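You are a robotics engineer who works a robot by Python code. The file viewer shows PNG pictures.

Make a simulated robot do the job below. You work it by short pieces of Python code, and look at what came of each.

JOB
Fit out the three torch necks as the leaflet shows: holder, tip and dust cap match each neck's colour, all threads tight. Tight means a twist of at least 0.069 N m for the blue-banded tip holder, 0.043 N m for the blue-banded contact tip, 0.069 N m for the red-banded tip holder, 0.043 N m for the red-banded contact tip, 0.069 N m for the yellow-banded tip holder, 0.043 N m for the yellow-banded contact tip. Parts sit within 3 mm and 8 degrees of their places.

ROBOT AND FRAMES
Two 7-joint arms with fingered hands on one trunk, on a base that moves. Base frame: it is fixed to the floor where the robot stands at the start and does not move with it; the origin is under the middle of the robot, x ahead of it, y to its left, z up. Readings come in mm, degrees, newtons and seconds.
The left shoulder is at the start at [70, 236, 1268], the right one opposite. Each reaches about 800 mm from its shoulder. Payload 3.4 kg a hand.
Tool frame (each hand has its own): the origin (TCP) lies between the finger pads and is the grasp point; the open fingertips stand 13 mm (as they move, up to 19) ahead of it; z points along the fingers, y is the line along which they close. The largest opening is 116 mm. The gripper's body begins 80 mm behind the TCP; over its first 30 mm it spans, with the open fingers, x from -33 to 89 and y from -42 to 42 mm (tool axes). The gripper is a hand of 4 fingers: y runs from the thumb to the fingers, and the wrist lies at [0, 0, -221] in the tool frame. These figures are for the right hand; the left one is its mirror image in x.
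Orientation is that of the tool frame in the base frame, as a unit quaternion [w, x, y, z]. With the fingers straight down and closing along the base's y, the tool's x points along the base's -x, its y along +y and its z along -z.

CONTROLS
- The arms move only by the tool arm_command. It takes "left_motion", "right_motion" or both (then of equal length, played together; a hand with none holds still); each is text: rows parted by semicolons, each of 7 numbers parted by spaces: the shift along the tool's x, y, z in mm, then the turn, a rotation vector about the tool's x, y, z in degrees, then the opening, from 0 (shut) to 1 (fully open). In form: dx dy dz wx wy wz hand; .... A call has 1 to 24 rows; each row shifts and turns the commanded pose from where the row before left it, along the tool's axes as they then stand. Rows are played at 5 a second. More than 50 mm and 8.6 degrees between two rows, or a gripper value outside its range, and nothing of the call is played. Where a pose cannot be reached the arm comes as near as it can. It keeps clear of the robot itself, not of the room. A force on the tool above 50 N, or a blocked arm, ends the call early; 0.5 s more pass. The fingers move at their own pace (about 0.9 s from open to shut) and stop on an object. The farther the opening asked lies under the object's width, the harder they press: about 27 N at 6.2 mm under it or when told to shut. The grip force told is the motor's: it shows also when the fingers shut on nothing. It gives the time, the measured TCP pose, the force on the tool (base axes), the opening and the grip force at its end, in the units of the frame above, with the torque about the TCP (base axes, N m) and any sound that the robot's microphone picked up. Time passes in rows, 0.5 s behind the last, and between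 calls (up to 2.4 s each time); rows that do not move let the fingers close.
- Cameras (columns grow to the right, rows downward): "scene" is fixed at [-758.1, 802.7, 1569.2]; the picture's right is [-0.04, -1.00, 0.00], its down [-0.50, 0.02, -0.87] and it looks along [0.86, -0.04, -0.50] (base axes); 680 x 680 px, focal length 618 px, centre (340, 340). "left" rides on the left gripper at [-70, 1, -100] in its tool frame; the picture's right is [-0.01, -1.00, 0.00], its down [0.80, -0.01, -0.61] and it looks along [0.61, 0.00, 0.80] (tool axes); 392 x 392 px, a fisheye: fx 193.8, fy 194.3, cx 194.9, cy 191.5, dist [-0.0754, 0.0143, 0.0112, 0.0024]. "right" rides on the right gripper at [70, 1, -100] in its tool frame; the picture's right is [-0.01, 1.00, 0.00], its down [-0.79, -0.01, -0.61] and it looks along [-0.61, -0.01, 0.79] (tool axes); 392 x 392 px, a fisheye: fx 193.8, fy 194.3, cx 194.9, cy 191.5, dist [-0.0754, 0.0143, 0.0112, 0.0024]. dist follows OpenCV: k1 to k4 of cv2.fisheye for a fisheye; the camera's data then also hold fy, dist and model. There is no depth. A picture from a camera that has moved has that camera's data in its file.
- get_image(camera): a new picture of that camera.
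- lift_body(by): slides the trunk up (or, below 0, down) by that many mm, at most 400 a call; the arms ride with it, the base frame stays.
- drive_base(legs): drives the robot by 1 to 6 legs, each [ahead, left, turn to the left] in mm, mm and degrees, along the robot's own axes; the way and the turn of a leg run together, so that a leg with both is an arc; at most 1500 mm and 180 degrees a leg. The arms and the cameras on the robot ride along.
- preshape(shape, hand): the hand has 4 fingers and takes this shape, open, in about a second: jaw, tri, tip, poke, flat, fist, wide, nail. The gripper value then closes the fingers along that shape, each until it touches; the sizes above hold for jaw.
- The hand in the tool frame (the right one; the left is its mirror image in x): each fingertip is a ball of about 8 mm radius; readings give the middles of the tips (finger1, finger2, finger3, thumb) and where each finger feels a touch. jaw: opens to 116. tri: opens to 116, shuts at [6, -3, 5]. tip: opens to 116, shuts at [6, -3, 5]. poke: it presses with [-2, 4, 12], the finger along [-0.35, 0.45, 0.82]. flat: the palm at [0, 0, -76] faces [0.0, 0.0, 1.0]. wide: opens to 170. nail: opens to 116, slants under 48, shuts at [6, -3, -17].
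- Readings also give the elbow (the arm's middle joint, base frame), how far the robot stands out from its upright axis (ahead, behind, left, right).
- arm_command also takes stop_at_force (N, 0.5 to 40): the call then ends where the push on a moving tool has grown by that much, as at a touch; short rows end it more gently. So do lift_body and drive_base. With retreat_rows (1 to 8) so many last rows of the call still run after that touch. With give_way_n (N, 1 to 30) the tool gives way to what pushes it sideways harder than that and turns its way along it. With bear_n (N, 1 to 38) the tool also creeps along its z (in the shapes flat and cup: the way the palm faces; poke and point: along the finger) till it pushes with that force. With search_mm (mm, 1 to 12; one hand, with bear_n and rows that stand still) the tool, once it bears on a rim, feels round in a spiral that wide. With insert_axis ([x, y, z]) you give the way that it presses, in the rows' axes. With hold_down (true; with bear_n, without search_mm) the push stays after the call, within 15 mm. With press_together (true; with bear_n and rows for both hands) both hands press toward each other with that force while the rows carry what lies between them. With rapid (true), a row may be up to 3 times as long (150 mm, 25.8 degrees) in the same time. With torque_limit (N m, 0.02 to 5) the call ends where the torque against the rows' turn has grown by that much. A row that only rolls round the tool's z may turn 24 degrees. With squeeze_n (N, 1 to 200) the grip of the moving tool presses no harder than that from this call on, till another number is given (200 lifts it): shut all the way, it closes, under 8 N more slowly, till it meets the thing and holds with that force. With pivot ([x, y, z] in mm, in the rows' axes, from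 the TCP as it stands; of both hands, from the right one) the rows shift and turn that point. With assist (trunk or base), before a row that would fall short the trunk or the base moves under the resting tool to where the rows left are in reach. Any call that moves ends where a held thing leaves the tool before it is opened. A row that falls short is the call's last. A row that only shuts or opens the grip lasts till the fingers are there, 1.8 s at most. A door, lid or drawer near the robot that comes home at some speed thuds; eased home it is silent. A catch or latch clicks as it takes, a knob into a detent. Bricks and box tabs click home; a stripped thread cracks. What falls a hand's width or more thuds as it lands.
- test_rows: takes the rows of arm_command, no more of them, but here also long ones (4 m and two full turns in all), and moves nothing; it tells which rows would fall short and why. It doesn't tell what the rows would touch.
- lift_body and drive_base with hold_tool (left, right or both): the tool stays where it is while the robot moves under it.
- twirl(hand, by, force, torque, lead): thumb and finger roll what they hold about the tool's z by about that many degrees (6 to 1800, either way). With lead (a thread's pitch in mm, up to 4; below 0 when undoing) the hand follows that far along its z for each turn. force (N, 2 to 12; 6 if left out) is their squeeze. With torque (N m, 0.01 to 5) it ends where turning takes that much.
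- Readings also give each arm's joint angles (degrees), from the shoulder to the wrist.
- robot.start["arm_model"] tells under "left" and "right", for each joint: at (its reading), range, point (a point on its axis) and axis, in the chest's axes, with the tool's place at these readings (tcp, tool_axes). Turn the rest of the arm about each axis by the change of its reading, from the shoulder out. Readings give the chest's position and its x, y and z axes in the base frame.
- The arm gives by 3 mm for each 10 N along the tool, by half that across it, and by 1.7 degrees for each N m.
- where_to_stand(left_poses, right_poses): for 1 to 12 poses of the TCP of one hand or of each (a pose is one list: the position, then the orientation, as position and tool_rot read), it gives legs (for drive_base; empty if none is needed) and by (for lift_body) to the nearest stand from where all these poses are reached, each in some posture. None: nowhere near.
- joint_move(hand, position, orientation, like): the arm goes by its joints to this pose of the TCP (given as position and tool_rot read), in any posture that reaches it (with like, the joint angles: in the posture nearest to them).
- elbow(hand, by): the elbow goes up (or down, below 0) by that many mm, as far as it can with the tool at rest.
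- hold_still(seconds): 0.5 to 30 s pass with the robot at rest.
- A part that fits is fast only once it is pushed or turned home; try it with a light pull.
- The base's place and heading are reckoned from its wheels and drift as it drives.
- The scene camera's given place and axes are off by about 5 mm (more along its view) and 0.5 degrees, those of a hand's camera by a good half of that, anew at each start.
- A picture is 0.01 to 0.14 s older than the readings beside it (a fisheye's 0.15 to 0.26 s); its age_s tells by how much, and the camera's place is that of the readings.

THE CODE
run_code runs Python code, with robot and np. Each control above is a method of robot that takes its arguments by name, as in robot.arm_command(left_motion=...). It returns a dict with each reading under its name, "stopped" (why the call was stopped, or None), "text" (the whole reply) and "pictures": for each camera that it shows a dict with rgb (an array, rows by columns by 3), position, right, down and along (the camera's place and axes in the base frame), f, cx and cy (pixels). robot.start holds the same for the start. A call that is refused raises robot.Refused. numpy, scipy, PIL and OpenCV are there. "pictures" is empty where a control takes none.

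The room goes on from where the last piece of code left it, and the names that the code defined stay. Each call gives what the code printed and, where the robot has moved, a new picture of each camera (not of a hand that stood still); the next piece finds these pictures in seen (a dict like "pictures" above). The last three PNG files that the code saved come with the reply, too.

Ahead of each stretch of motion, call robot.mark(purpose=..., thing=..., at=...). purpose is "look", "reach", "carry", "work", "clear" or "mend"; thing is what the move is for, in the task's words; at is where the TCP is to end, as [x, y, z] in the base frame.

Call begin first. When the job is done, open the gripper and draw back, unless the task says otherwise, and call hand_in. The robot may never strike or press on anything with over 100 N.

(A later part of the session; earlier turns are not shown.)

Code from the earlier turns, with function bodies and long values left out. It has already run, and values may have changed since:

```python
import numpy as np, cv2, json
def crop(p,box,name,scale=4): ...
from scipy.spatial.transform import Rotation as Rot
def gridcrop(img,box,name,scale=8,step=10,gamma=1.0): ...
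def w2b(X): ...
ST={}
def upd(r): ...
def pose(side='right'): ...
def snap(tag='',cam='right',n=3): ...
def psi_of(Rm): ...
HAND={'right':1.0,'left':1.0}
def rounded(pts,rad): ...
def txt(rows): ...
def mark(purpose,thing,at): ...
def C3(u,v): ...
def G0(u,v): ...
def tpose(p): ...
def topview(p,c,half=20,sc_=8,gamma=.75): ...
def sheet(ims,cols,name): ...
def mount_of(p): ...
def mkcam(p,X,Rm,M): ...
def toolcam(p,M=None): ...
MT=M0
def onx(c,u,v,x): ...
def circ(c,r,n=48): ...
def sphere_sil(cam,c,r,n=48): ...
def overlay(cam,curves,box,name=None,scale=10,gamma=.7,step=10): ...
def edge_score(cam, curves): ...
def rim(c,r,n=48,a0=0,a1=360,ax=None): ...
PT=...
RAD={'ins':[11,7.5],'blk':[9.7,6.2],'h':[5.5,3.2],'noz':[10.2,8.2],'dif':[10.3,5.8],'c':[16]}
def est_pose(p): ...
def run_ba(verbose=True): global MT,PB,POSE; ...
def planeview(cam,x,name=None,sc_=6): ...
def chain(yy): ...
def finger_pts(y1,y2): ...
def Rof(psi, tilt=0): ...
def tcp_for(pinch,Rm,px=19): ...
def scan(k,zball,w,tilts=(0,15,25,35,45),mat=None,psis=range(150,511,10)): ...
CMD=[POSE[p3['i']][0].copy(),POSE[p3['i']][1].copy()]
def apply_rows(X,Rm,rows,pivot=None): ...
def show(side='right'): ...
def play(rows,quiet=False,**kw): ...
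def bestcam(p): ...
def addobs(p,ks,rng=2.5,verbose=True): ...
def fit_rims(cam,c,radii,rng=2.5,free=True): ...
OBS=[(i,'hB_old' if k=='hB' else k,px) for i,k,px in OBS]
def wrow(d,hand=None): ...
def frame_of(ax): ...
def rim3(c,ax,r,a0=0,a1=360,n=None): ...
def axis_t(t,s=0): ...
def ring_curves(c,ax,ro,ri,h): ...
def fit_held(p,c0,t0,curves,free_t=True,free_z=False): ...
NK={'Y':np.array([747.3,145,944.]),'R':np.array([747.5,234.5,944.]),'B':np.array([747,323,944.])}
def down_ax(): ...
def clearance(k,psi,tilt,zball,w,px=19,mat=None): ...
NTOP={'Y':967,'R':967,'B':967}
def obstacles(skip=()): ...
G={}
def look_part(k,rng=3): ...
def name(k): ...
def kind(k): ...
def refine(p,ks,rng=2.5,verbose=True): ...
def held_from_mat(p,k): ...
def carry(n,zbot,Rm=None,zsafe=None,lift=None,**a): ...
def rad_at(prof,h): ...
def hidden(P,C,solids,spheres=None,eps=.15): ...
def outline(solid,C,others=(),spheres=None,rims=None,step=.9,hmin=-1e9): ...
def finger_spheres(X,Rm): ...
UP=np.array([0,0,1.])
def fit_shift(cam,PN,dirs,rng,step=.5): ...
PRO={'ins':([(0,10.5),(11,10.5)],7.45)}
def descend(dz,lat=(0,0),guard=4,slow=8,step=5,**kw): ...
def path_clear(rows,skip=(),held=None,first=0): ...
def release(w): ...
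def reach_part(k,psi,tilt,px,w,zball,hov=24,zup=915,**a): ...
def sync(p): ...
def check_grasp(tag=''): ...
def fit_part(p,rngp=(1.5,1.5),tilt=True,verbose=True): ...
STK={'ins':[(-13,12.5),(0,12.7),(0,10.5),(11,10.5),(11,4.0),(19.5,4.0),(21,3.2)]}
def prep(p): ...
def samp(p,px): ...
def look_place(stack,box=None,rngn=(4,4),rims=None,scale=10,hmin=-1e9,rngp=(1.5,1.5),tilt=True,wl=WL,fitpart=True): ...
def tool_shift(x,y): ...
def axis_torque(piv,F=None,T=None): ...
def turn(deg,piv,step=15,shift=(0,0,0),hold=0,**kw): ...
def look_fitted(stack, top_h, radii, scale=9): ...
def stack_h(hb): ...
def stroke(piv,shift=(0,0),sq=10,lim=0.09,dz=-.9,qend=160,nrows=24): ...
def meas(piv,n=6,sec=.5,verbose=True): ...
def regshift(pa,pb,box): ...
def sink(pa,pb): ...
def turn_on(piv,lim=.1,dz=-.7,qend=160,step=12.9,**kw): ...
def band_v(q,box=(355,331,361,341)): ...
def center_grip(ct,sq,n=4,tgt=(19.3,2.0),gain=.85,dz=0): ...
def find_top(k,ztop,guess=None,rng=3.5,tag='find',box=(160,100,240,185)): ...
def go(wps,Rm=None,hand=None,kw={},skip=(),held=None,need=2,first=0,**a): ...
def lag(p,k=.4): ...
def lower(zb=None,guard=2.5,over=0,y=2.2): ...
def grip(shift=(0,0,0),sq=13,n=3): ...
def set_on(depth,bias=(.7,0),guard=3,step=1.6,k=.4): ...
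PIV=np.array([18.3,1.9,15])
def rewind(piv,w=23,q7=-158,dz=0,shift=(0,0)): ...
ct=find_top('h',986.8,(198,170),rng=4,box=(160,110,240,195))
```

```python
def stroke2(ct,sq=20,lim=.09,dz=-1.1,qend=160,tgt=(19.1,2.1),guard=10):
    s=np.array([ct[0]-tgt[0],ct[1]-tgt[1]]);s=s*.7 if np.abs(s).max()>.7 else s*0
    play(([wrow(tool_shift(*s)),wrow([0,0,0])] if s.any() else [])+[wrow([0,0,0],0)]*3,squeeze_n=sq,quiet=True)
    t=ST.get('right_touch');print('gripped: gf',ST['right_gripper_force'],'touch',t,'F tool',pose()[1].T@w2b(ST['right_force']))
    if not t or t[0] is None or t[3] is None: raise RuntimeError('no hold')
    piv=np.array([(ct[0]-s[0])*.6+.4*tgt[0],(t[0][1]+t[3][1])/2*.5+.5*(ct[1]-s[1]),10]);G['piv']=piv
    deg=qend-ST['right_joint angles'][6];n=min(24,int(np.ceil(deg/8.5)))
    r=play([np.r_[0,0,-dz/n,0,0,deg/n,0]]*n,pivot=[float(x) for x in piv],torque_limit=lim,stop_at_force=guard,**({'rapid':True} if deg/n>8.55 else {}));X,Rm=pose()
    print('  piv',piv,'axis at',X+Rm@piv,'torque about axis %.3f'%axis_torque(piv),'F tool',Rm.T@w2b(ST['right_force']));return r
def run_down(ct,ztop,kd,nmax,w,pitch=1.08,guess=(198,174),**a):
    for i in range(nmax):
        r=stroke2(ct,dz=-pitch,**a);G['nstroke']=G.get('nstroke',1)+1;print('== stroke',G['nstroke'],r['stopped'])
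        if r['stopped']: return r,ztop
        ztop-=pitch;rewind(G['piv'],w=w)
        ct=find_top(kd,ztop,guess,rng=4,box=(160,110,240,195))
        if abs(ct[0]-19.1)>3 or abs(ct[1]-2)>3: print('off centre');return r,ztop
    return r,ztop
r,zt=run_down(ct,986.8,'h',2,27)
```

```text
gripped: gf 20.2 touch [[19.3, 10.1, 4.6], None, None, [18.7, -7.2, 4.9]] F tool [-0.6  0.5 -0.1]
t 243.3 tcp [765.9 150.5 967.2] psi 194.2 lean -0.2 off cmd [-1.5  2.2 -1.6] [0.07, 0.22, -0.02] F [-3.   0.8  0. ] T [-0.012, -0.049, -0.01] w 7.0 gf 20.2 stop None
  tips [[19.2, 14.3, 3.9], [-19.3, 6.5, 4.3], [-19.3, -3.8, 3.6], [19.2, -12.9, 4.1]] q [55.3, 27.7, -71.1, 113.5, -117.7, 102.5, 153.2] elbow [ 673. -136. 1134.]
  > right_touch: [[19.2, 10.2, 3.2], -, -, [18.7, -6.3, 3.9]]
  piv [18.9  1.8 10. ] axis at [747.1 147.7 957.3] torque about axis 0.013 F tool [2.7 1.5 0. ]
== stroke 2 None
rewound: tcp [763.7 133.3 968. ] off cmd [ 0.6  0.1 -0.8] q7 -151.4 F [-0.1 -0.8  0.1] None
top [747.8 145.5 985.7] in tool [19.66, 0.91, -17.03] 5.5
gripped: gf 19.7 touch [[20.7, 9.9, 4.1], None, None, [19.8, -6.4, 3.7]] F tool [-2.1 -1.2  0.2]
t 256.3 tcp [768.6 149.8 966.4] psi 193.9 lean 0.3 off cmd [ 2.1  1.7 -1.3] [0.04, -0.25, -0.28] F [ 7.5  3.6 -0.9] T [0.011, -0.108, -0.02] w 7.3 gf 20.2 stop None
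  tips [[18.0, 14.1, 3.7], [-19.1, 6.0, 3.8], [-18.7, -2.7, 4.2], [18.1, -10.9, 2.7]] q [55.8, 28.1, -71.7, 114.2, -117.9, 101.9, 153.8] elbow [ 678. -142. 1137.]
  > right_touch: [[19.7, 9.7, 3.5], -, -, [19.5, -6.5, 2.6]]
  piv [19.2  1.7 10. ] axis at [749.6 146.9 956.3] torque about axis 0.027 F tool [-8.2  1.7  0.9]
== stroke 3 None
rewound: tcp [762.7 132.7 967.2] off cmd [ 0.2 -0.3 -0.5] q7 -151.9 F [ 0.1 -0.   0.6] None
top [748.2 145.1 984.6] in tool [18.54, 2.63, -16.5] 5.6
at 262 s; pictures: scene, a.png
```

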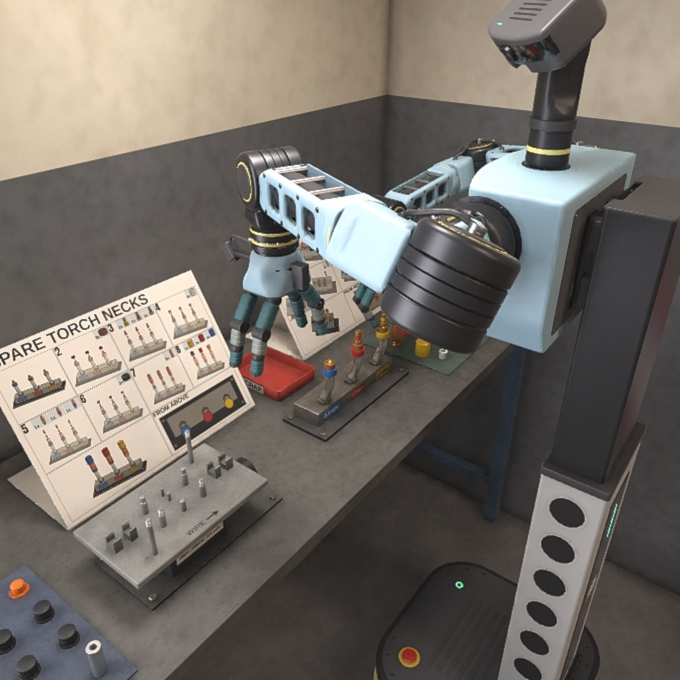

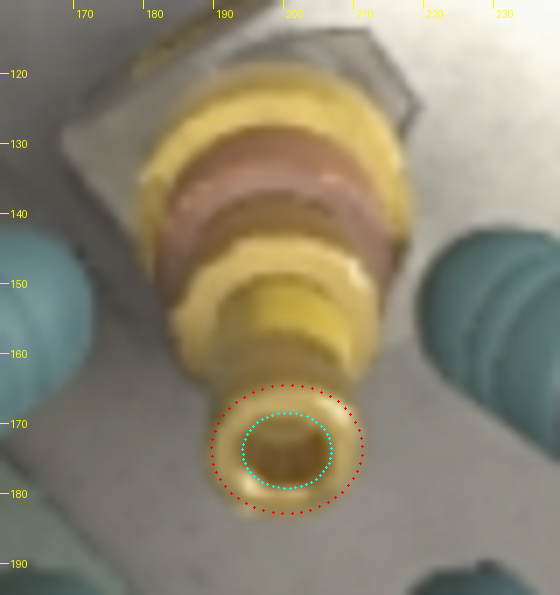

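```python
r,zt=run_down(G['ct'],zt,'h',2,27,sq=22)
p=snap('hY end');crop(p,(160,110,240,195),'b.png',7)
```

```text
gripped: gf 21.7 touch [[18.0, 11.1, 5.5], None, None, [19.1, -6.7, 4.3]] F tool [ 0.3 -0.4  0.3]
t 269.5 tcp [767.  147.7 966.9] psi 194.1 lean -0.3 off cmd [-0.  -0.   0.2] [-0.04, 0.25, -0.12] F [-1.2  1.7  0.3] T [0.032, -0.039, 0.01] w 5.6 gf 21.7 stop None
  tips [[19.2, 15.6, 5.7], [-18.9, 4.7, 3.4], [-19.5, -5.5, 4.7], [18.2, -9.7, 4.1]] q [55.9, 28.3, -71.8, 113.8, -117.1, 101.8, 153.5] elbow [ 676. -140. 1144.]
  > right_touch: [[18.0, 11.3, 5.0], -, -, [18.7, -5.5, 3.8]]
  piv [18.8  2.4 10. ] axis at [748.2 145.5 957. ] torque about axis 0.046 F tool [ 0.7  2.  -0.3]
== stroke 4 None
rewound: tcp [762.6 131.8 968.6] off cmd [ 0.3 -1.1  1.9] q7 -151.5 F [-0.1 -0.1  0.2] None
top [748.9 145.4 983.6] in tool [18.11, 2.84, -15.48] 5.7
gripped: gf 20.1 touch [[20.3, 10.4, 4.1], None, None, [19.3, -6.7, 4.2]] F tool [-0.1  0.9  1. ]
  (cmd was [767.6 147.9 965.6] )
t 283.2 tcp [772.4 151.2 967.1] psi 193.4 lean 0.1 off cmd [0. 0. 0.] [0.0, 0.0, 0.0] F [ 7.4  5.5 -0.7] T [0.035, -0.074, -0.08] w 8.6 gf 21.7 stop stopped in row 24 (right hand): the force on the tool changed by as much as was asked; the commanded pose now lies on the row's line, as far along as the tool got
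  tips [[19.3, 12.6, 2.9], [-19.3, 6.4, 4.0], [-18.2, -3.9, 4.4], [18.1, -10.2, 2.9]] q [56.1, 28.0, -71.9, 113.4, -117.5, 101.5, 153.9] elbow [ 678. -140. 1135.]
  > right_touch: [[20.6, 8.4, 3.1], -, -, [21.2, -5.9, 3.0]]
  > stopped in row 24 (right hand): the force on the tool changed by as much as was asked; the commanded pose now lies on the row's line, as far along as the tool got
  piv [18.9  2.1 10. ] axis at [753.5 148.9 957.1] torque about axis 0.006 F tool [-8.5  3.6  0.7]
== stroke 5 stopped in row 24 (right hand): the force on the tool changed by as much as was asked; the commanded pose now lies on the row's line, as far along as the tool got
at 283 s; pictures: scene, right, a.png, b.png
```

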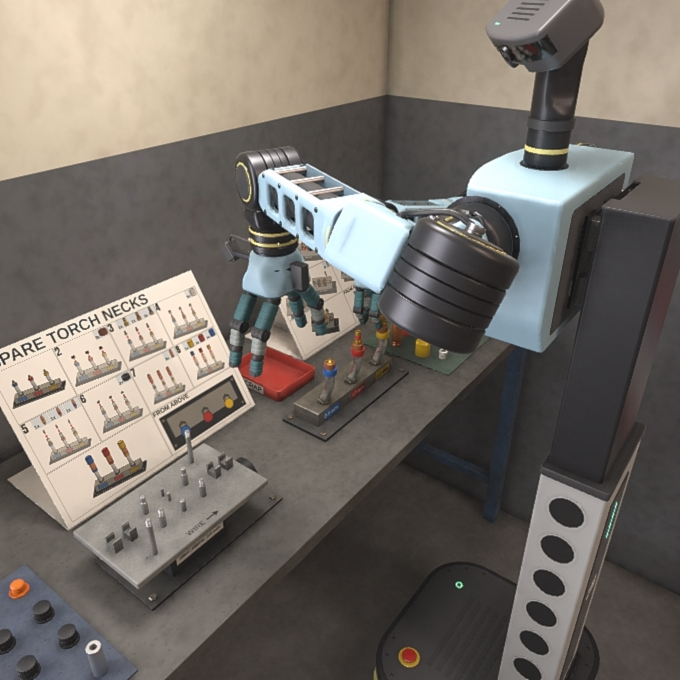

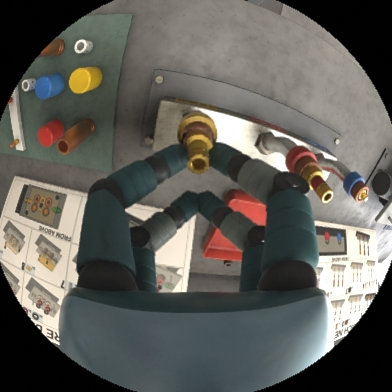

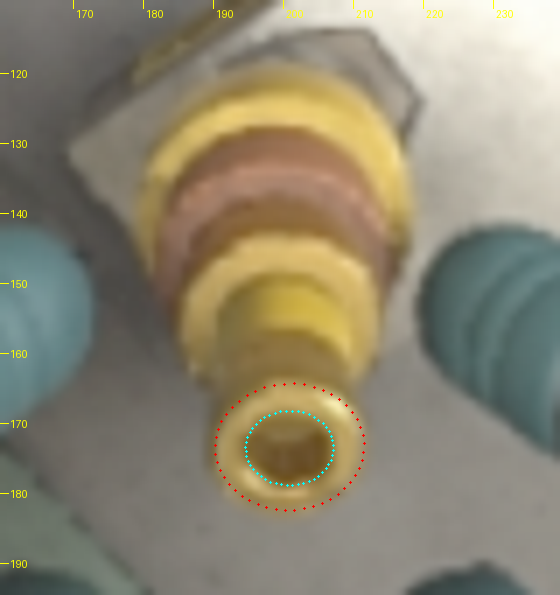

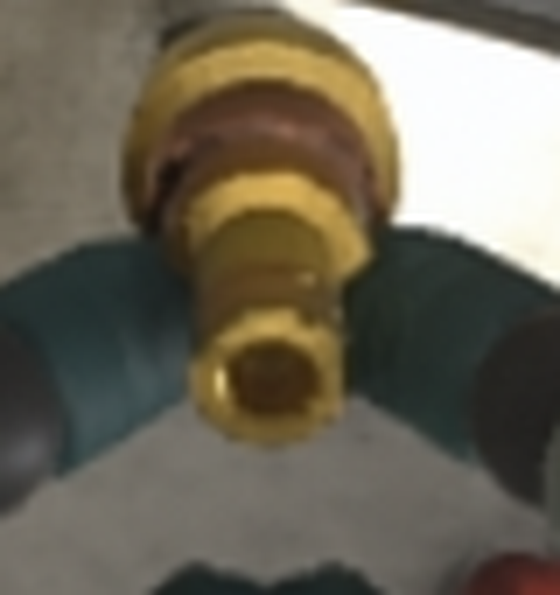

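```python
CMD[0]=np.array([767.6,147.9,965.6])
rewind([19.0,2.1,10],w=27,q7=-45)
ct=find_top('h',983.2,(198,173),rng=4,box=(160,110,240,195))
sE=snap('scene hY','scene',6);gridcrop(sE,(345,305,400,360),'b.png',12,gamma=.7)
```

```text
rewound: tcp [732.8 138.2 967.2] off cmd [1.4 1.1 1.7] q7 -34.8 F [-0.   0.6  0.2] None
top [748.4 147.2 983.2] in tool [17.66, 1.7, -15.76] 5.0
at 288 s; pictures: scene, right, a.png, b.png
```

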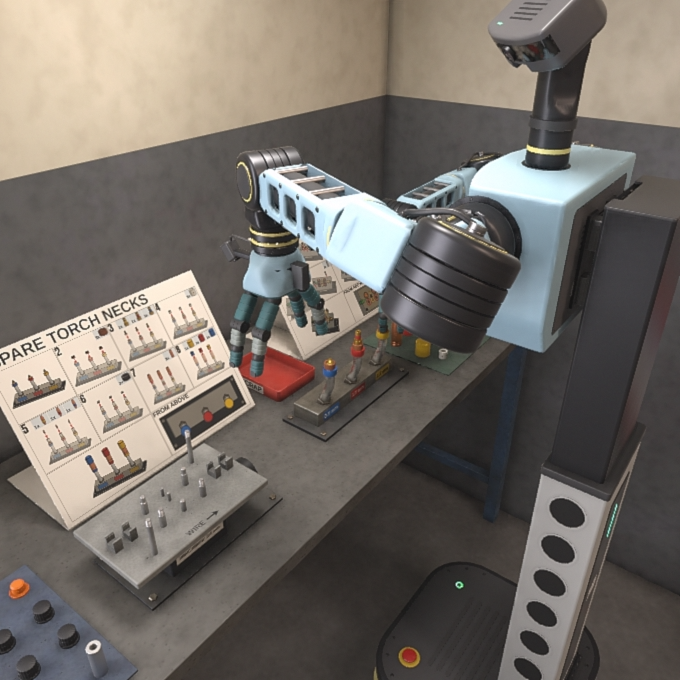

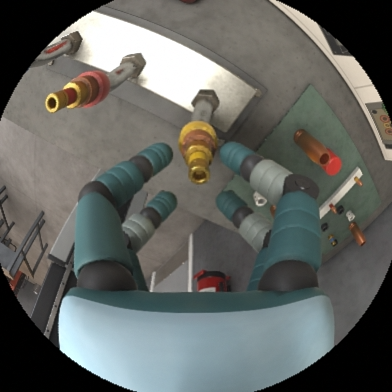

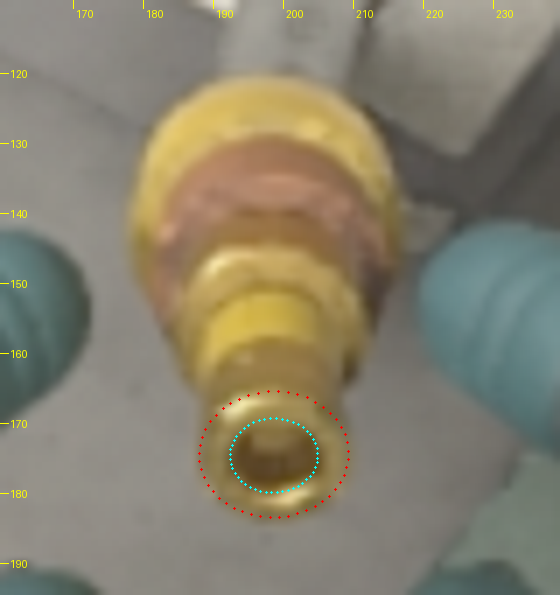

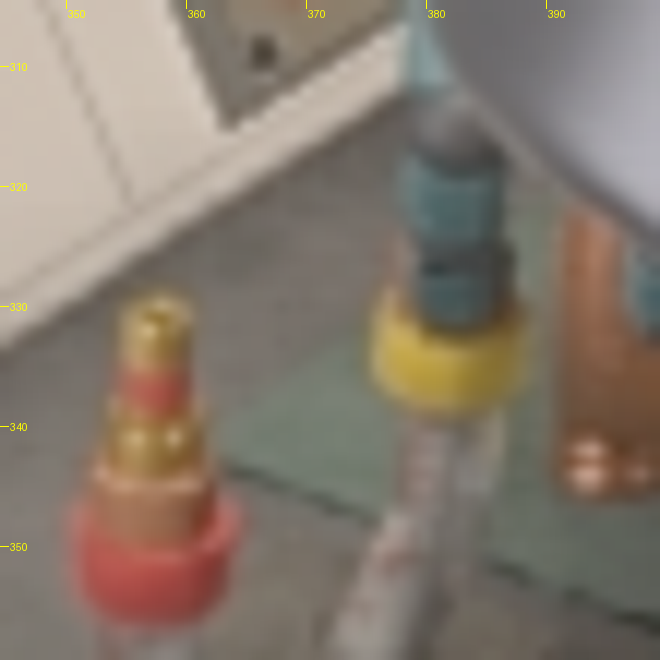

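```python
r=stroke2(ct,sq=30,lim=.10,dz=-.3,qend=110,guard=12)
p=snap('hY end');crop(p,(160,110,240,195),'b.png',7)
```

```text
gripped: gf 27.4 touch [[18.7, 10.1, 4.2], None, None, [17.8, -5.1, 3.4]] F tool [ 3.  -0.5 -0. ]
  (cmd was [756.8 161.6 965.3] )
t 291.6 tcp [730.3 144.9 966.1] psi 10.2 lean 0.1 off cmd [0. 0. 0.] [0.0, 0.0, 0.0] F [ 0.9 -0.2 -0.8] T [0.0, 0.0, 0.14] w 7.1 gf 26.7 stop stopped in row 4 (right hand): the torque grew by the amount asked; the commanded pose is now the measured one
  tips [[19.0, 15.5, 4.4], [-19.0, 4.4, 2.6], [-18.7, -5.3, 3.7], [16.4, -10.9, 4.0]] q [72.3, 32.7, -90.3, 121.8, -108.0, 89.5, -11.3] elbow [ 695. -161. 1199.]
  > right_touch: [[18.1, 10.3, 3.6], -, -, [18.4, -5.8, 3.6]]
  > stopped in row 4 (right hand): the torque grew by the amount asked; the commanded pose is now the measured one
  piv [18.8  2.2 10. ] axis at [749.2 146.  956.1] torque about axis 0.144 F tool [0.9 0.3 0.8]
at 292 s; pictures: scene, right, b.png
```

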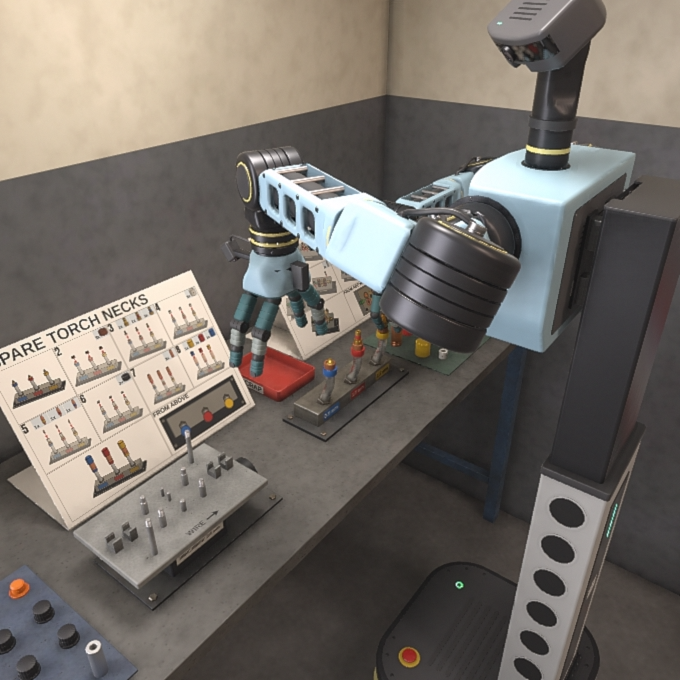

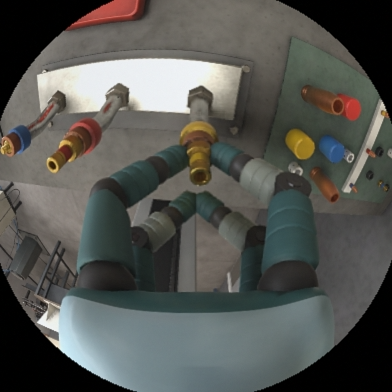

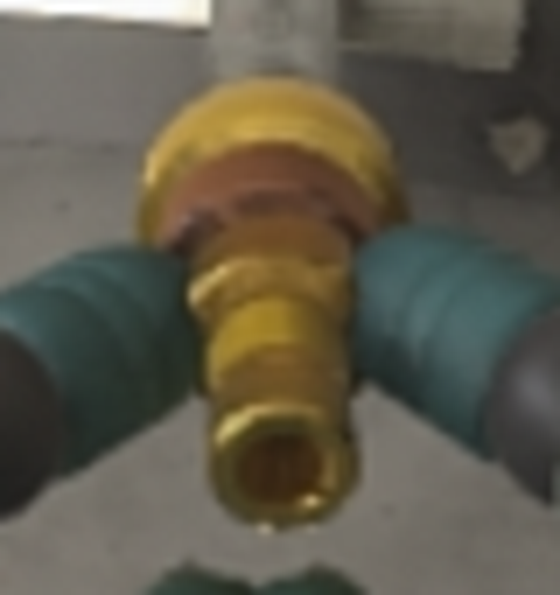

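```python
import inspect
NTOP['Y']=984
print(CMD[0],pose()[0],ST['right_joint angles'])
print(clearance('hB',370,0,844.5,21))
release(26)
p=reach_part('hB',370,0,19,21,844.5,hov=24,zup=920,first=3)
```

```text
[730.3 144.9 966.1] [730.3 144.9 966.1] [72.3, 32.7, -90.3, 121.8, -108.0, 89.5, -11.3]
(np.float64(12.380283836538222), 'blk3')
rows 16 clear 19.6 ('Y', 3)
t 297.3 tcp [ 674.4 -304.8  873.3] psi 10.3 lean -0.2 off cmd [ 0.1  0.5 -0.2] [0.07, -0.15, 0.27] F [ 0.5  0.2 -0.1] T [-0.025, 0.031, -0.03] w 20.8 gf 0.1 stop None
  tips [[18.8, 19.0, 4.9], [-19.6, 18.8, 4.1], [-19.1, -19.0, 4.3], [18.3, -19.1, 4.1]] q [61.8, 102.3, -99.4, 108.2, -96.6, 52.8, -93.0] elbow [ 430. -306. 1280.]
  > right_mean force: [0.28, 0.3, -0.13]
hB seen [ 693.5 -300.2  851.7] vs map [0.5 1.8] radii [5.4 3. ] score 5.1 pinch [ 692.6 -300.4  868.5]
at 297 s; pictures: scene, right, a.png
```

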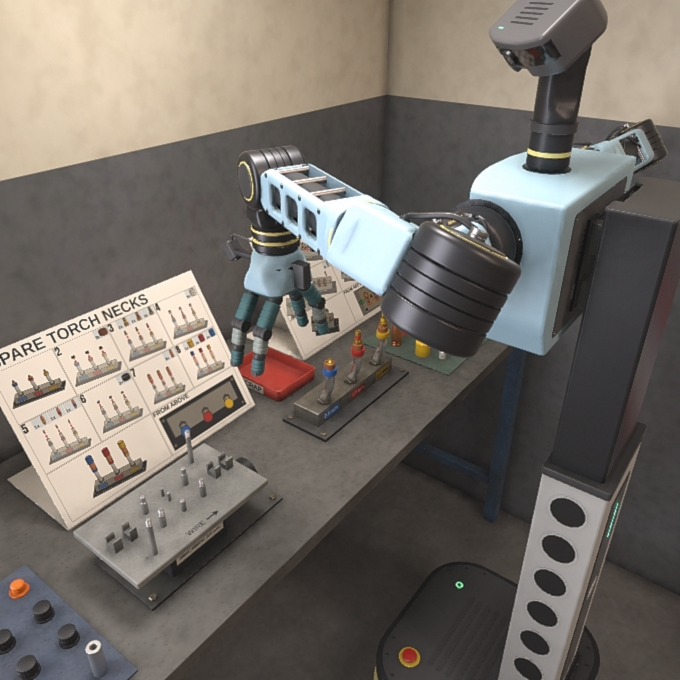

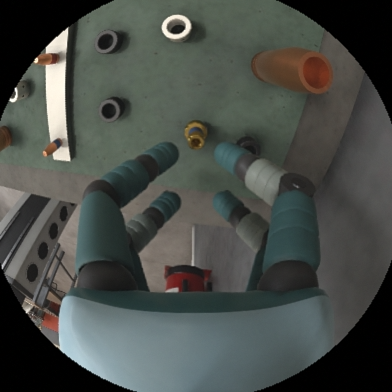

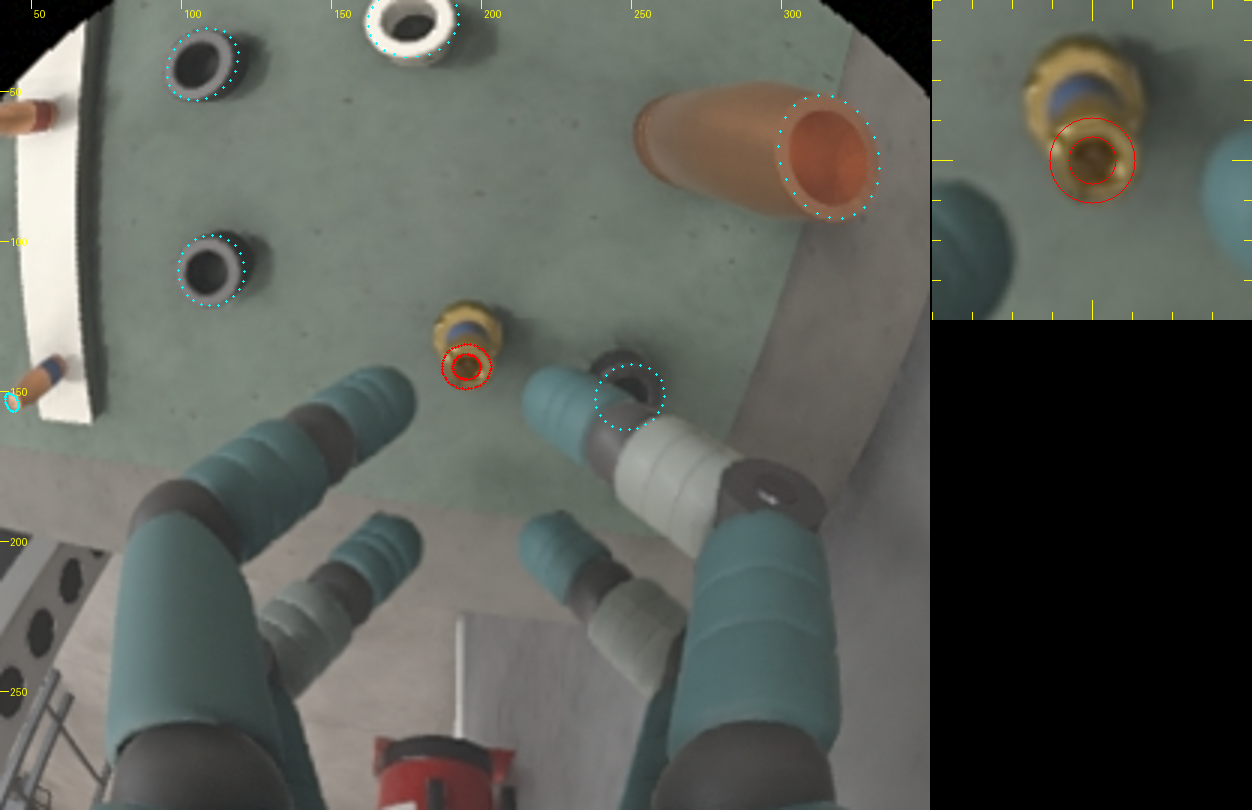

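```python
print([ (i,k) for i,k,px in OBS if k.startswith('hB')], list(PB.keys()))
refine(p,['blk1','blk2','noz1'])
cam=bestcam(p);c,rr,s=fit_rims(cam,PT['hB'],RAD['h'],rng=3);print(c,rr,s);PT['hB']=c.tolist()
```

```text
[(3, 'hB_old'), (4, 'hB_old')] ['blk1', 'blk2', 'blk3', 'cB', 'cR', 'cY', 'dif1', 'dif2', 'dif3', 'hB_old', 'hR', 'hY', 'ins1', 'ins2', 'ins3', 'noz1']
blk1 [ 762.1 -222.9  834.2] [-0.1  1.3  0. ] [9.29, 6.4] 6.1
blk2 [ 705.3 -230.7  834.2] [-0.5  1.1  0. ] [9.29, 6.31] 5.8
noz1 [ 758.9 -345.   891.7] [-0.3  0.3  0. ] [10.51, 7.93] 4.0
resid {'blk1': [0.07, 0.04], 'blk2': [0.02, -0.01], 'noz1': [0.0, -0.03]} pose shift [ 0.2 -0.5 -0.4] mount [ 69.9   0.4 -97.9]
[ 693.9 -300.7  851.7] [5.4 3. ] 5.063423635731116
at 297 s; pictures: none, as the robot has not moved
```

```python
lower(844.5);p=check_grasp()
```

```text
lag [-0.2  1.  -0.5]
move [  0.6   2.7 -23.8]
t 298.9 tcp [ 677.1 -302.2  849.2] psi 10.2 lean -0.2 off cmd [ 2.3 -0.3 -0.2] [0.18, -0.19, 0.17] F [0.  0.  0.3] T [-0.011, 0.03, 0.02] w 20.8 gf 0.0 stop None
  tips [[18.8, 19.0, 4.9], [-19.6, 18.8, 4.1], [-19.1, -19.0, 4.3], [18.3, -19.1, 4.1]] q [59.9, 98.8, -101.2, 105.4, -97.6, 49.1, -91.6] elbow [ 448. -310. 1272.]
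  > right_mean force: [0.54, -0.53, 0.02]
part top [ 694.1 -300.9  851.7] [5.3 3. ] 5.8 pinch [ 695.  -297.4  845.2] d [-0.9 -3.4  6.5] in tool [17.5  3.2 -1.5]
at 299 s; pictures: scene, right, a.png
```

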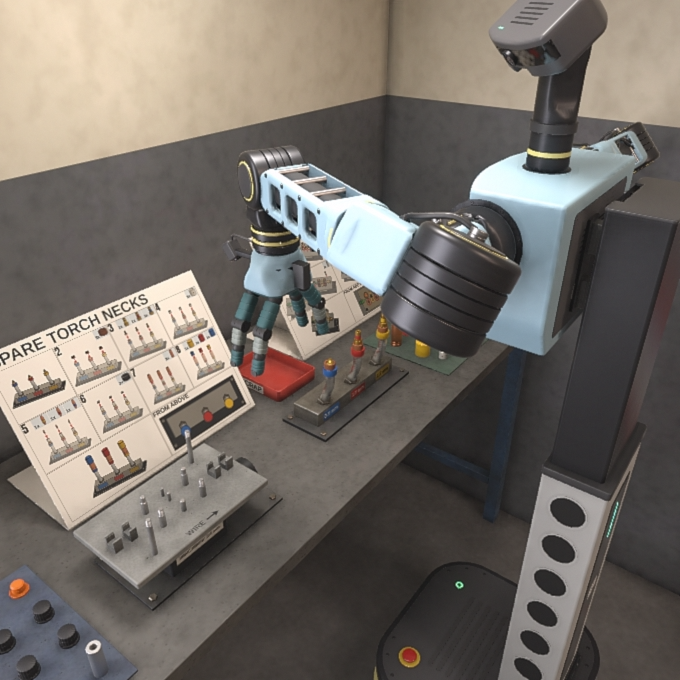

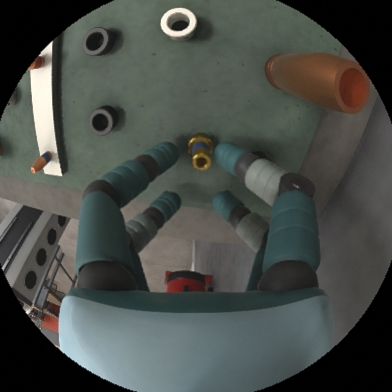

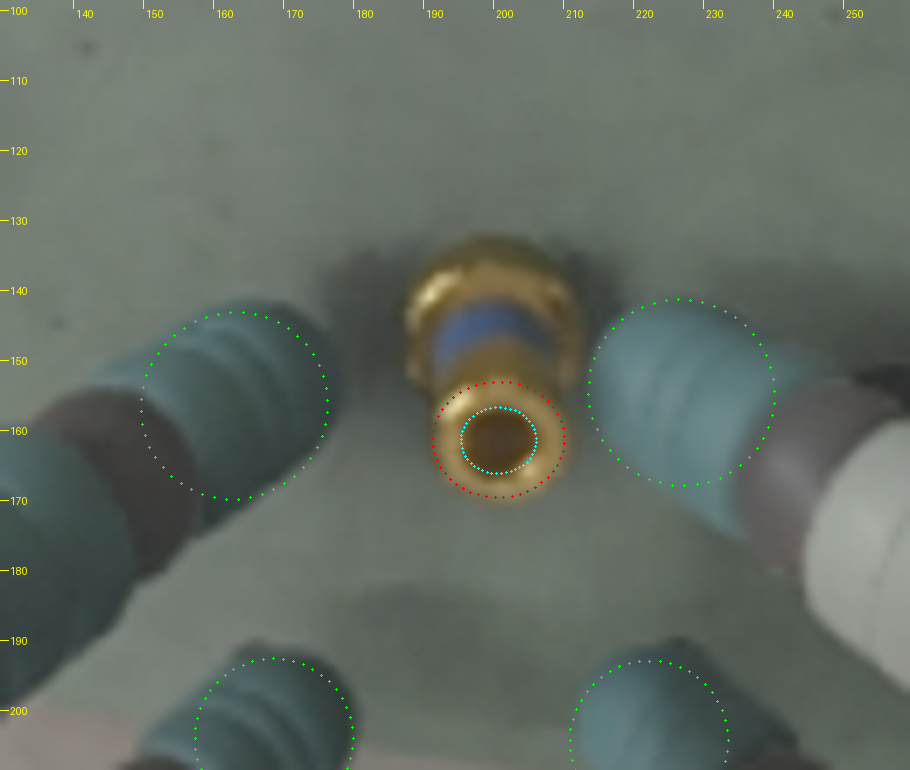

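```python
p=grip(tool_shift(-1.1,0.9),sq=14);G['above']=6.6;held_from_mat(p,'hB');fit_part(p)
```

```text
t 300.9 tcp [ 675.1 -302.8  848.3] psi 10.3 lean -0.2 off cmd [ 1.3  0.2 -1.1] [0.18, -0.19, 0.27] F [-0.6  0.6  0.2] T [-0.013, 0.015, 0.01] w 4.9 gf 14.1 stop None
  tips [[18.9, 12.3, 3.9], [-18.9, 6.3, 4.5], [-18.9, -4.5, 3.4], [19.5, -10.1, 4.0]] q [59.8, 98.9, -101.3, 105.5, -97.5, 49.0, -91.7] elbow [ 444. -308. 1268.]
  > right_mean force: [0.01, 0.18, 0.14]
  > right_touch: [[16.2, 6.4, 3.4], -, -, [17.6, -3.5, 4.1]]
held top [16.5  0.4 -1.6] bottom [16.4  0.4 25.7] [3.3] 5.7
in hand: top [16.74, 0.28, -1.61] bot [17.64, 3.0, 25.54] tilt in tool [1.9 5.7] tilt in world [ 3.1 -5.2] 4.9
at 301 s; pictures: scene, right, a.png
```

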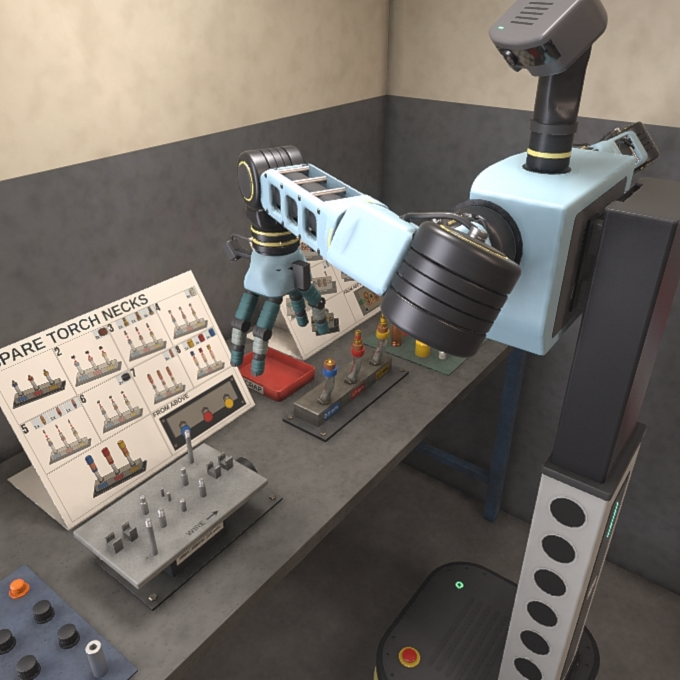

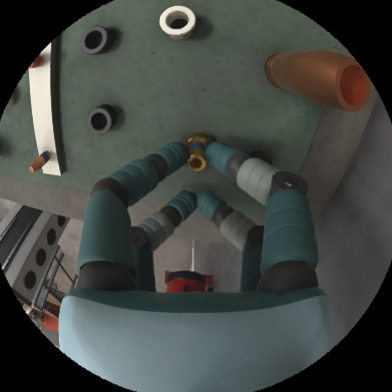

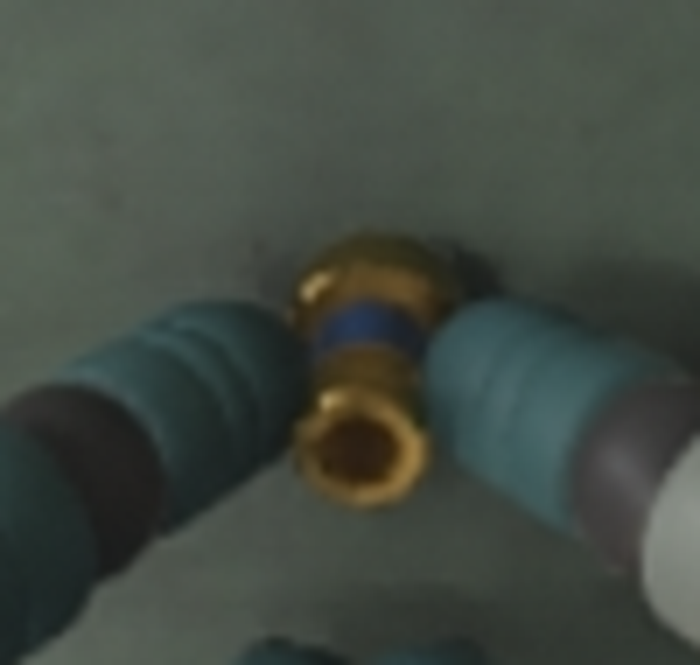

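```python
carry('B',973,Rm=Rof(515),lift=925,turn=(.05,.95),zsafe=1008)
p=look_place(STK['ins'])
```

```text
rows 22 clear 3.4 ('B', 21)
t 306.9 tcp [764.2 315.1 998.3] psi 155.4 lean 0.2 off cmd [-1.  -0.3 -0.2] [0.11, -0.23, 0.38] F [ 0.2  0.3 -0.4] T [-0.023, -0.019, -0.03] w 5.0 gf 6.5 stop None
  tips [[18.3, 11.1, 3.4], [-18.9, 6.3, 4.5], [-18.6, -5.4, 4.2], [18.0, -11.3, 4.5]] q [79.8, -3.3, -88.9, 86.5, -100.6, 90.8, -156.1] elbow [ 731.   10. 1218.]
  > right_mean force: [0.08, 0.03, -0.43]
  > right_touch: [[17.5, 4.6, 3.5], -, -, [17.0, -5.1, 3.6]]
in hand: top [14.66, 0.21, -1.61] bot [16.8, 2.16, 25.54] tilt in tool [4.5 4.1] tilt in world [-2.1  5.7] 4.7
part bottom [749.8 323.2 972.6] | neck [747.4 325.9 945. ] vs map [-3.1  0.4] 5.4 | err [-2.41, 2.68, -27.61] tool xy 3.31 1.44
at 307 s; pictures: scene, right, a.png
```

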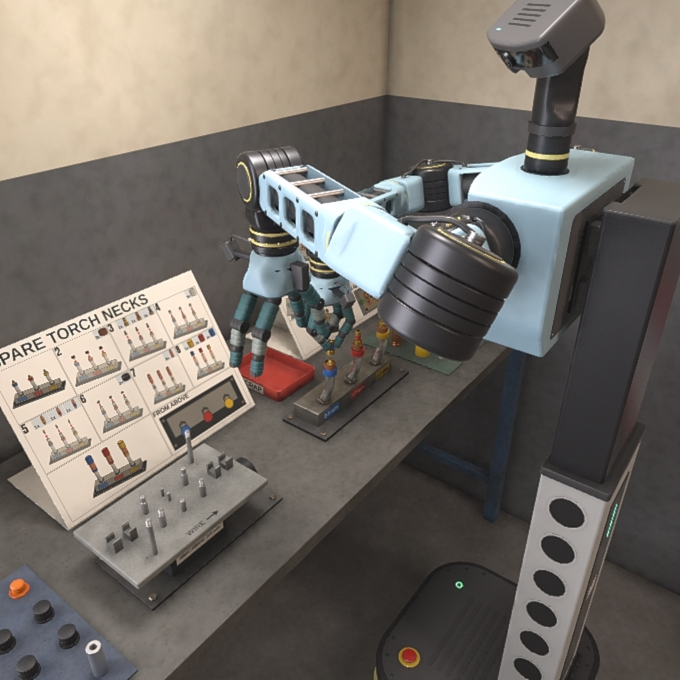

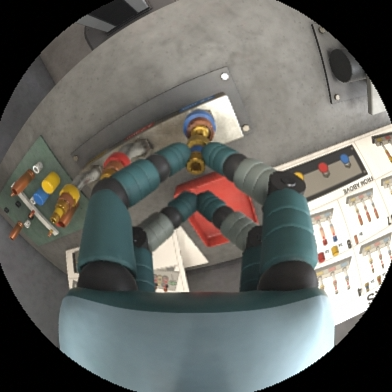

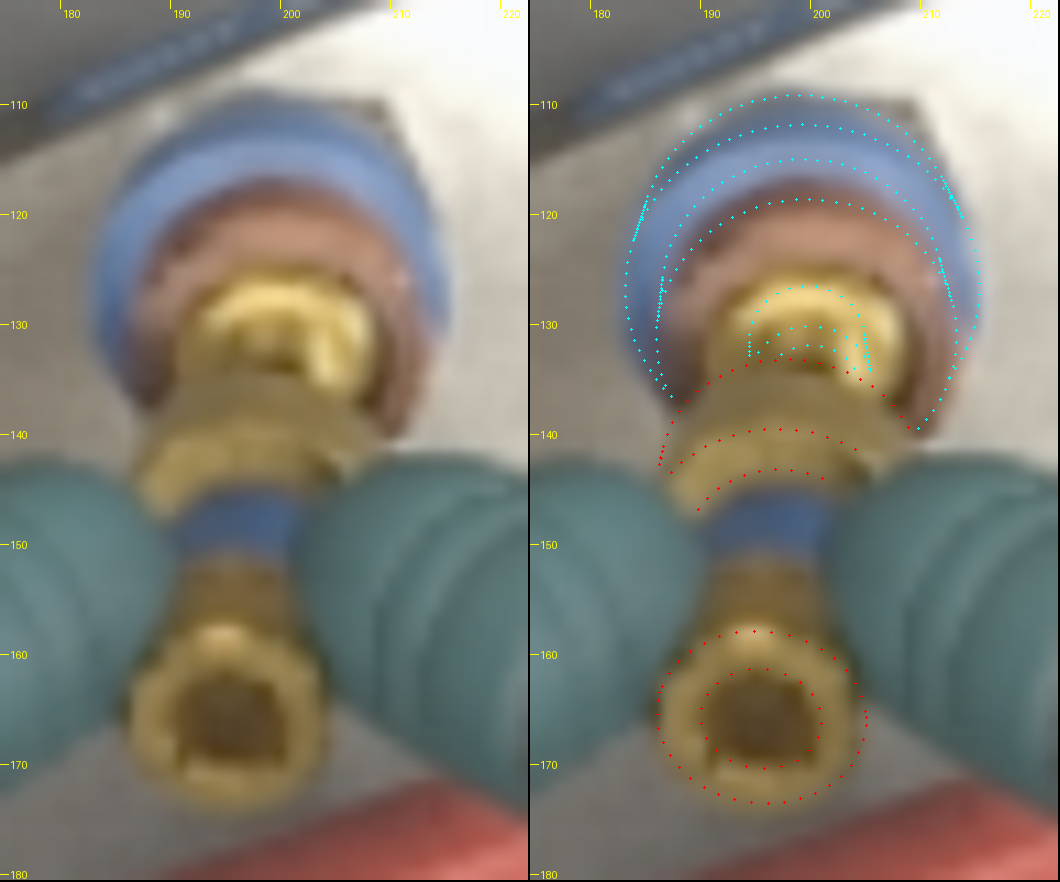

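```python
def upright(frac=1.,shift=(0,0,0),n=2,still=2):
    # turn about the part's bottom so that its axis is vertical, shifting it meanwhile
    Rm=est_pose(G['p'])[1];dn_t=Rm.T@[0,0,-1.];ax=np.cross(G['dn'],dn_t);rv=np.degrees(ax)*frac
    rows=[];Rc=CMD[1].copy()
    for i in range(n):
        rows.append(np.r_[Rc.T@(np.array(shift)/n),rv/n,HAND['right']]);Rc=Rc@Rot.from_rotvec(np.radians(rv/n)).as_matrix()
    print('rv',rv)
    return play(rows+[np.r_[0,0,0,0,0,0,HAND['right']]]*still,pivot=[float(x) for x in G['bot']])
e=G['err']*[1,1,0]-tool_shift(.8,0)+lag(G['p'])*[1,1,0]
upright(.9,e+[0,0,-3]);p=look_place(STK['ins'])
```

```text
lag [-1.2 -1.1 -0.3]
rv [ 3.8 -3.9 -0. ]
t 308.2 tcp [761.6 318.6 996.4] psi 155.4 lean 4.0 off cmd [ 0.1 -0.3 -0.1] [0.13, -0.19, 0.53] F [-0.1  0.2 -0.8] T [-0.005, 0.022, 0.04] w 5.0 gf 6.7 stop None
  tips [[18.3, 11.1, 3.4], [-18.9, 6.3, 4.5], [-18.6, -5.4, 4.2], [18.0, -11.3, 4.5]] q [81.3, -8.2, -90.9, 82.4, -100.8, 94.2, -155.1] elbow [ 726.   32. 1227.]
  > right_mean force: [0.09, 0.36, -0.12]
  > right_touch: [[16.9, 5.2, 2.1], -, -, [17.0, -5.6, 3.9]]
in hand: top [14.56, 0.16, -1.61] bot [15.93, 2.12, 25.58] tilt in tool [2.9 4.1] tilt in world [ 1.2 -0.1] 4.7
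part bottom [748.6 324.3 970.5] | neck [746.8 327.4 945. ] vs map [-3.7  1.9] 5.1 | err [-1.85, 3.08, -25.49] tool xy 2.95 2.02
at 308 s; pictures: scene, right, a.png
```

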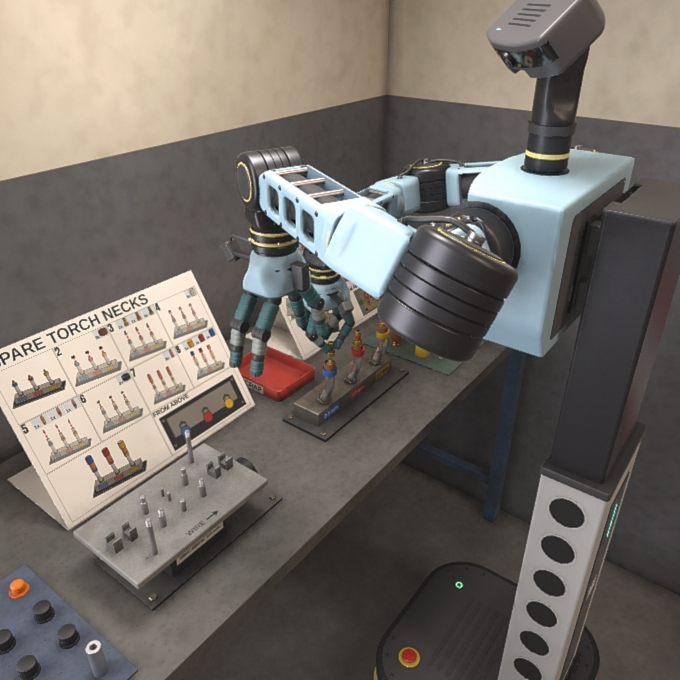

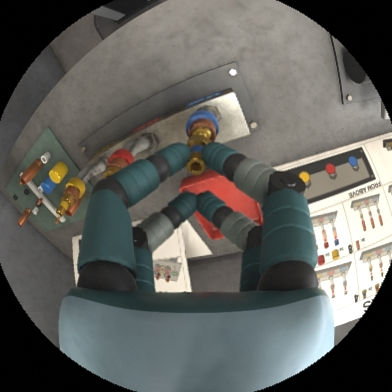

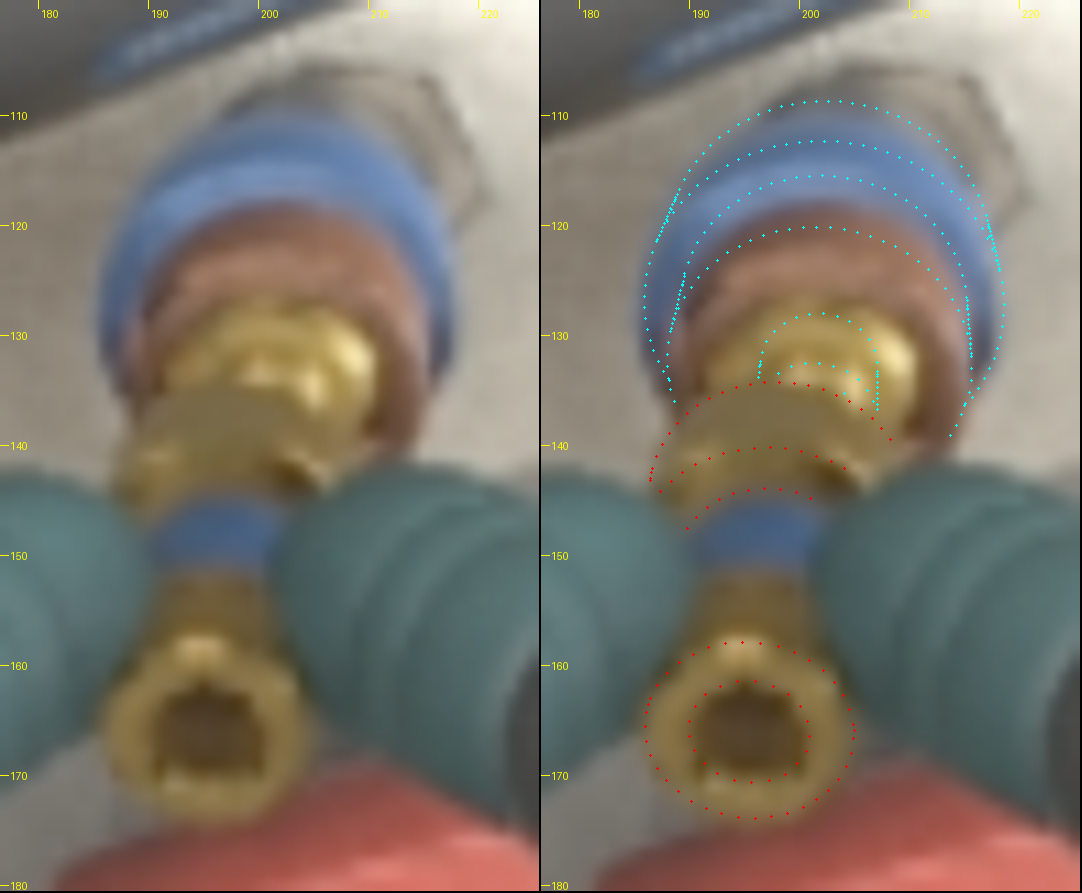

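```python
p=G['p'];X,Rm=est_pose(p);cam=mkcam(p,X,Rm,MT);C=cam['position'];sp=finger_spheres(X,Rm)
part=(X+Rm@G['bot'],-Rm@G['dn'],*PRO['h'])
for wl in([.35,1.3,1.3],[0,1.5,1.5]):
  for stk,ri,rims in(([(0,10.5),(11,10.5)],7.45,[0]),([(0,10.5),(11,10.5)],7.45,[0,1]),([(0,10.5),(11,10.5)],0,[0])):
    cam['wl']=wl
    nk=(G['nk'].copy(),UP,stk,ri)
    QN=outline(nk,C,[part],sp,rims);d2,s2=fit_shift(cam,QN,[tool_shift(1,0),tool_shift(0,1)],(3,3))
    e=nk[0]+d2-part[0];print(wl,ri,rims,nk[0]+d2,'tool',(e@tool_shift(1,0)).round(2),(e@tool_shift(0,1)).round(2),s2)
overlay(cam,[QN[0]+d2,circ(nk[0]+d2+[0,0,11],7.45),circ(nk[0]+d2,13.1)],(178,100,228,150),'a.png',16);
```

```text
[0.35, 1.3, 1.3] 7.45 [0] [748.7 326.4 945. ] tool 0.8 3.61 5.829323693307816
[0.35, 1.3, 1.3] 7.45 [0, 1] [748.4 326.5 945. ] tool 1.07 3.56 5.295571461093313
[0.35, 1.3, 1.3] 0 [0] [748.7 326.4 945. ] tool 0.78 3.65 6.389161948853125
[0, 1.5, 1.5] 7.45 [0] [748.7 326.4 945. ] tool 0.83 3.61 6.134406275766476
[0, 1.5, 1.5] 7.45 [0, 1] [748.4 326.5 945. ] tool 1.14 3.6 5.506500602499504
[0, 1.5, 1.5] 0 [0] [748.7 326.4 945. ] tool 0.74 3.6 6.771167131389571
at 308 s; pictures: a.png
```

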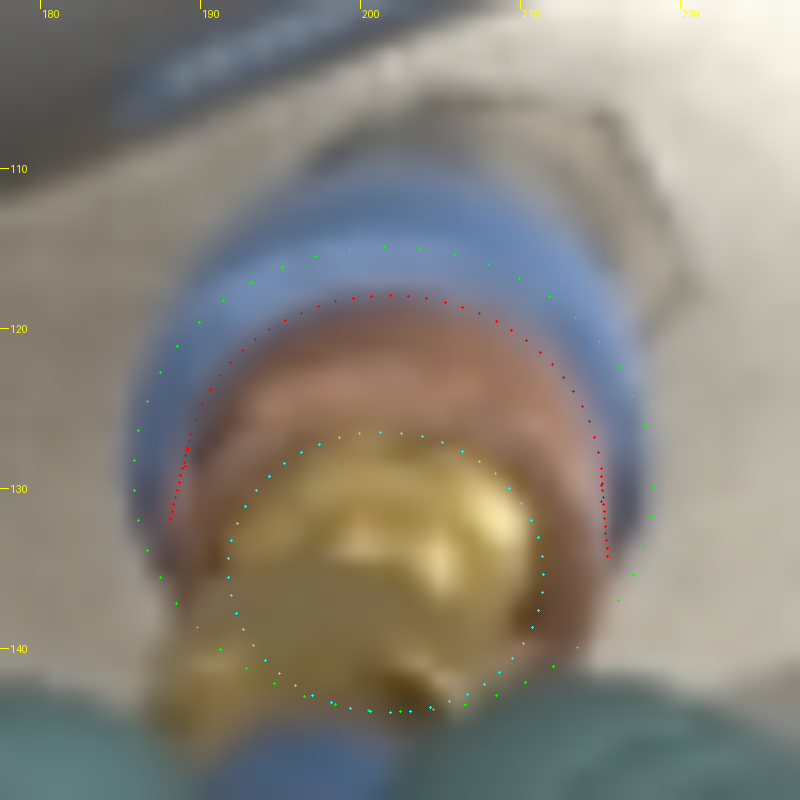

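```python
G['err']=np.array([-.1,1.8,-25]);NK['B']=np.array([749.,326.,945.])
r=set_on(12.5,bias=(0,0),step=1.4)
X,Rm=pose();print('bottom',X+Rm@G['bot'])
p=snap('set hB');crop(p,(165,100,235,180),'a.png',10);
```

```text
lag [-0.2 -0.8  0.7]
lateral [-0.2  1.5  0. ]
  (cmd was [761.2 319.9 984.4] )
t 310.9 tcp [759.3 321.7 986.5] psi 155.4 lean 4.0 off cmd [0. 0. 0.] [0.13, -0.19, 0.53] F [-1.3 -0.4  0.5] T [0.001, 0.014, 0.0] w 0.0 gf 6.8 stop stopped in row 10 (right hand): the held thing left the tool; the commanded pose is now the measured one
  tips [[19.2, 8.4, 5.3], [-19.0, 6.4, 5.8], [-19.5, -5.8, 6.3], [18.5, -5.7, 4.4]] q [80.4, -8.7, -92.0, 81.8, -101.5, 93.1, -154.9] elbow [ 723.   34. 1223.]
  > stopped in row 10 (right hand): the held thing left the tool; the commanded pose is now the measured one
bottom [746.6 328.  959.8]
at 311 s; pictures: scene, right, a.png
```

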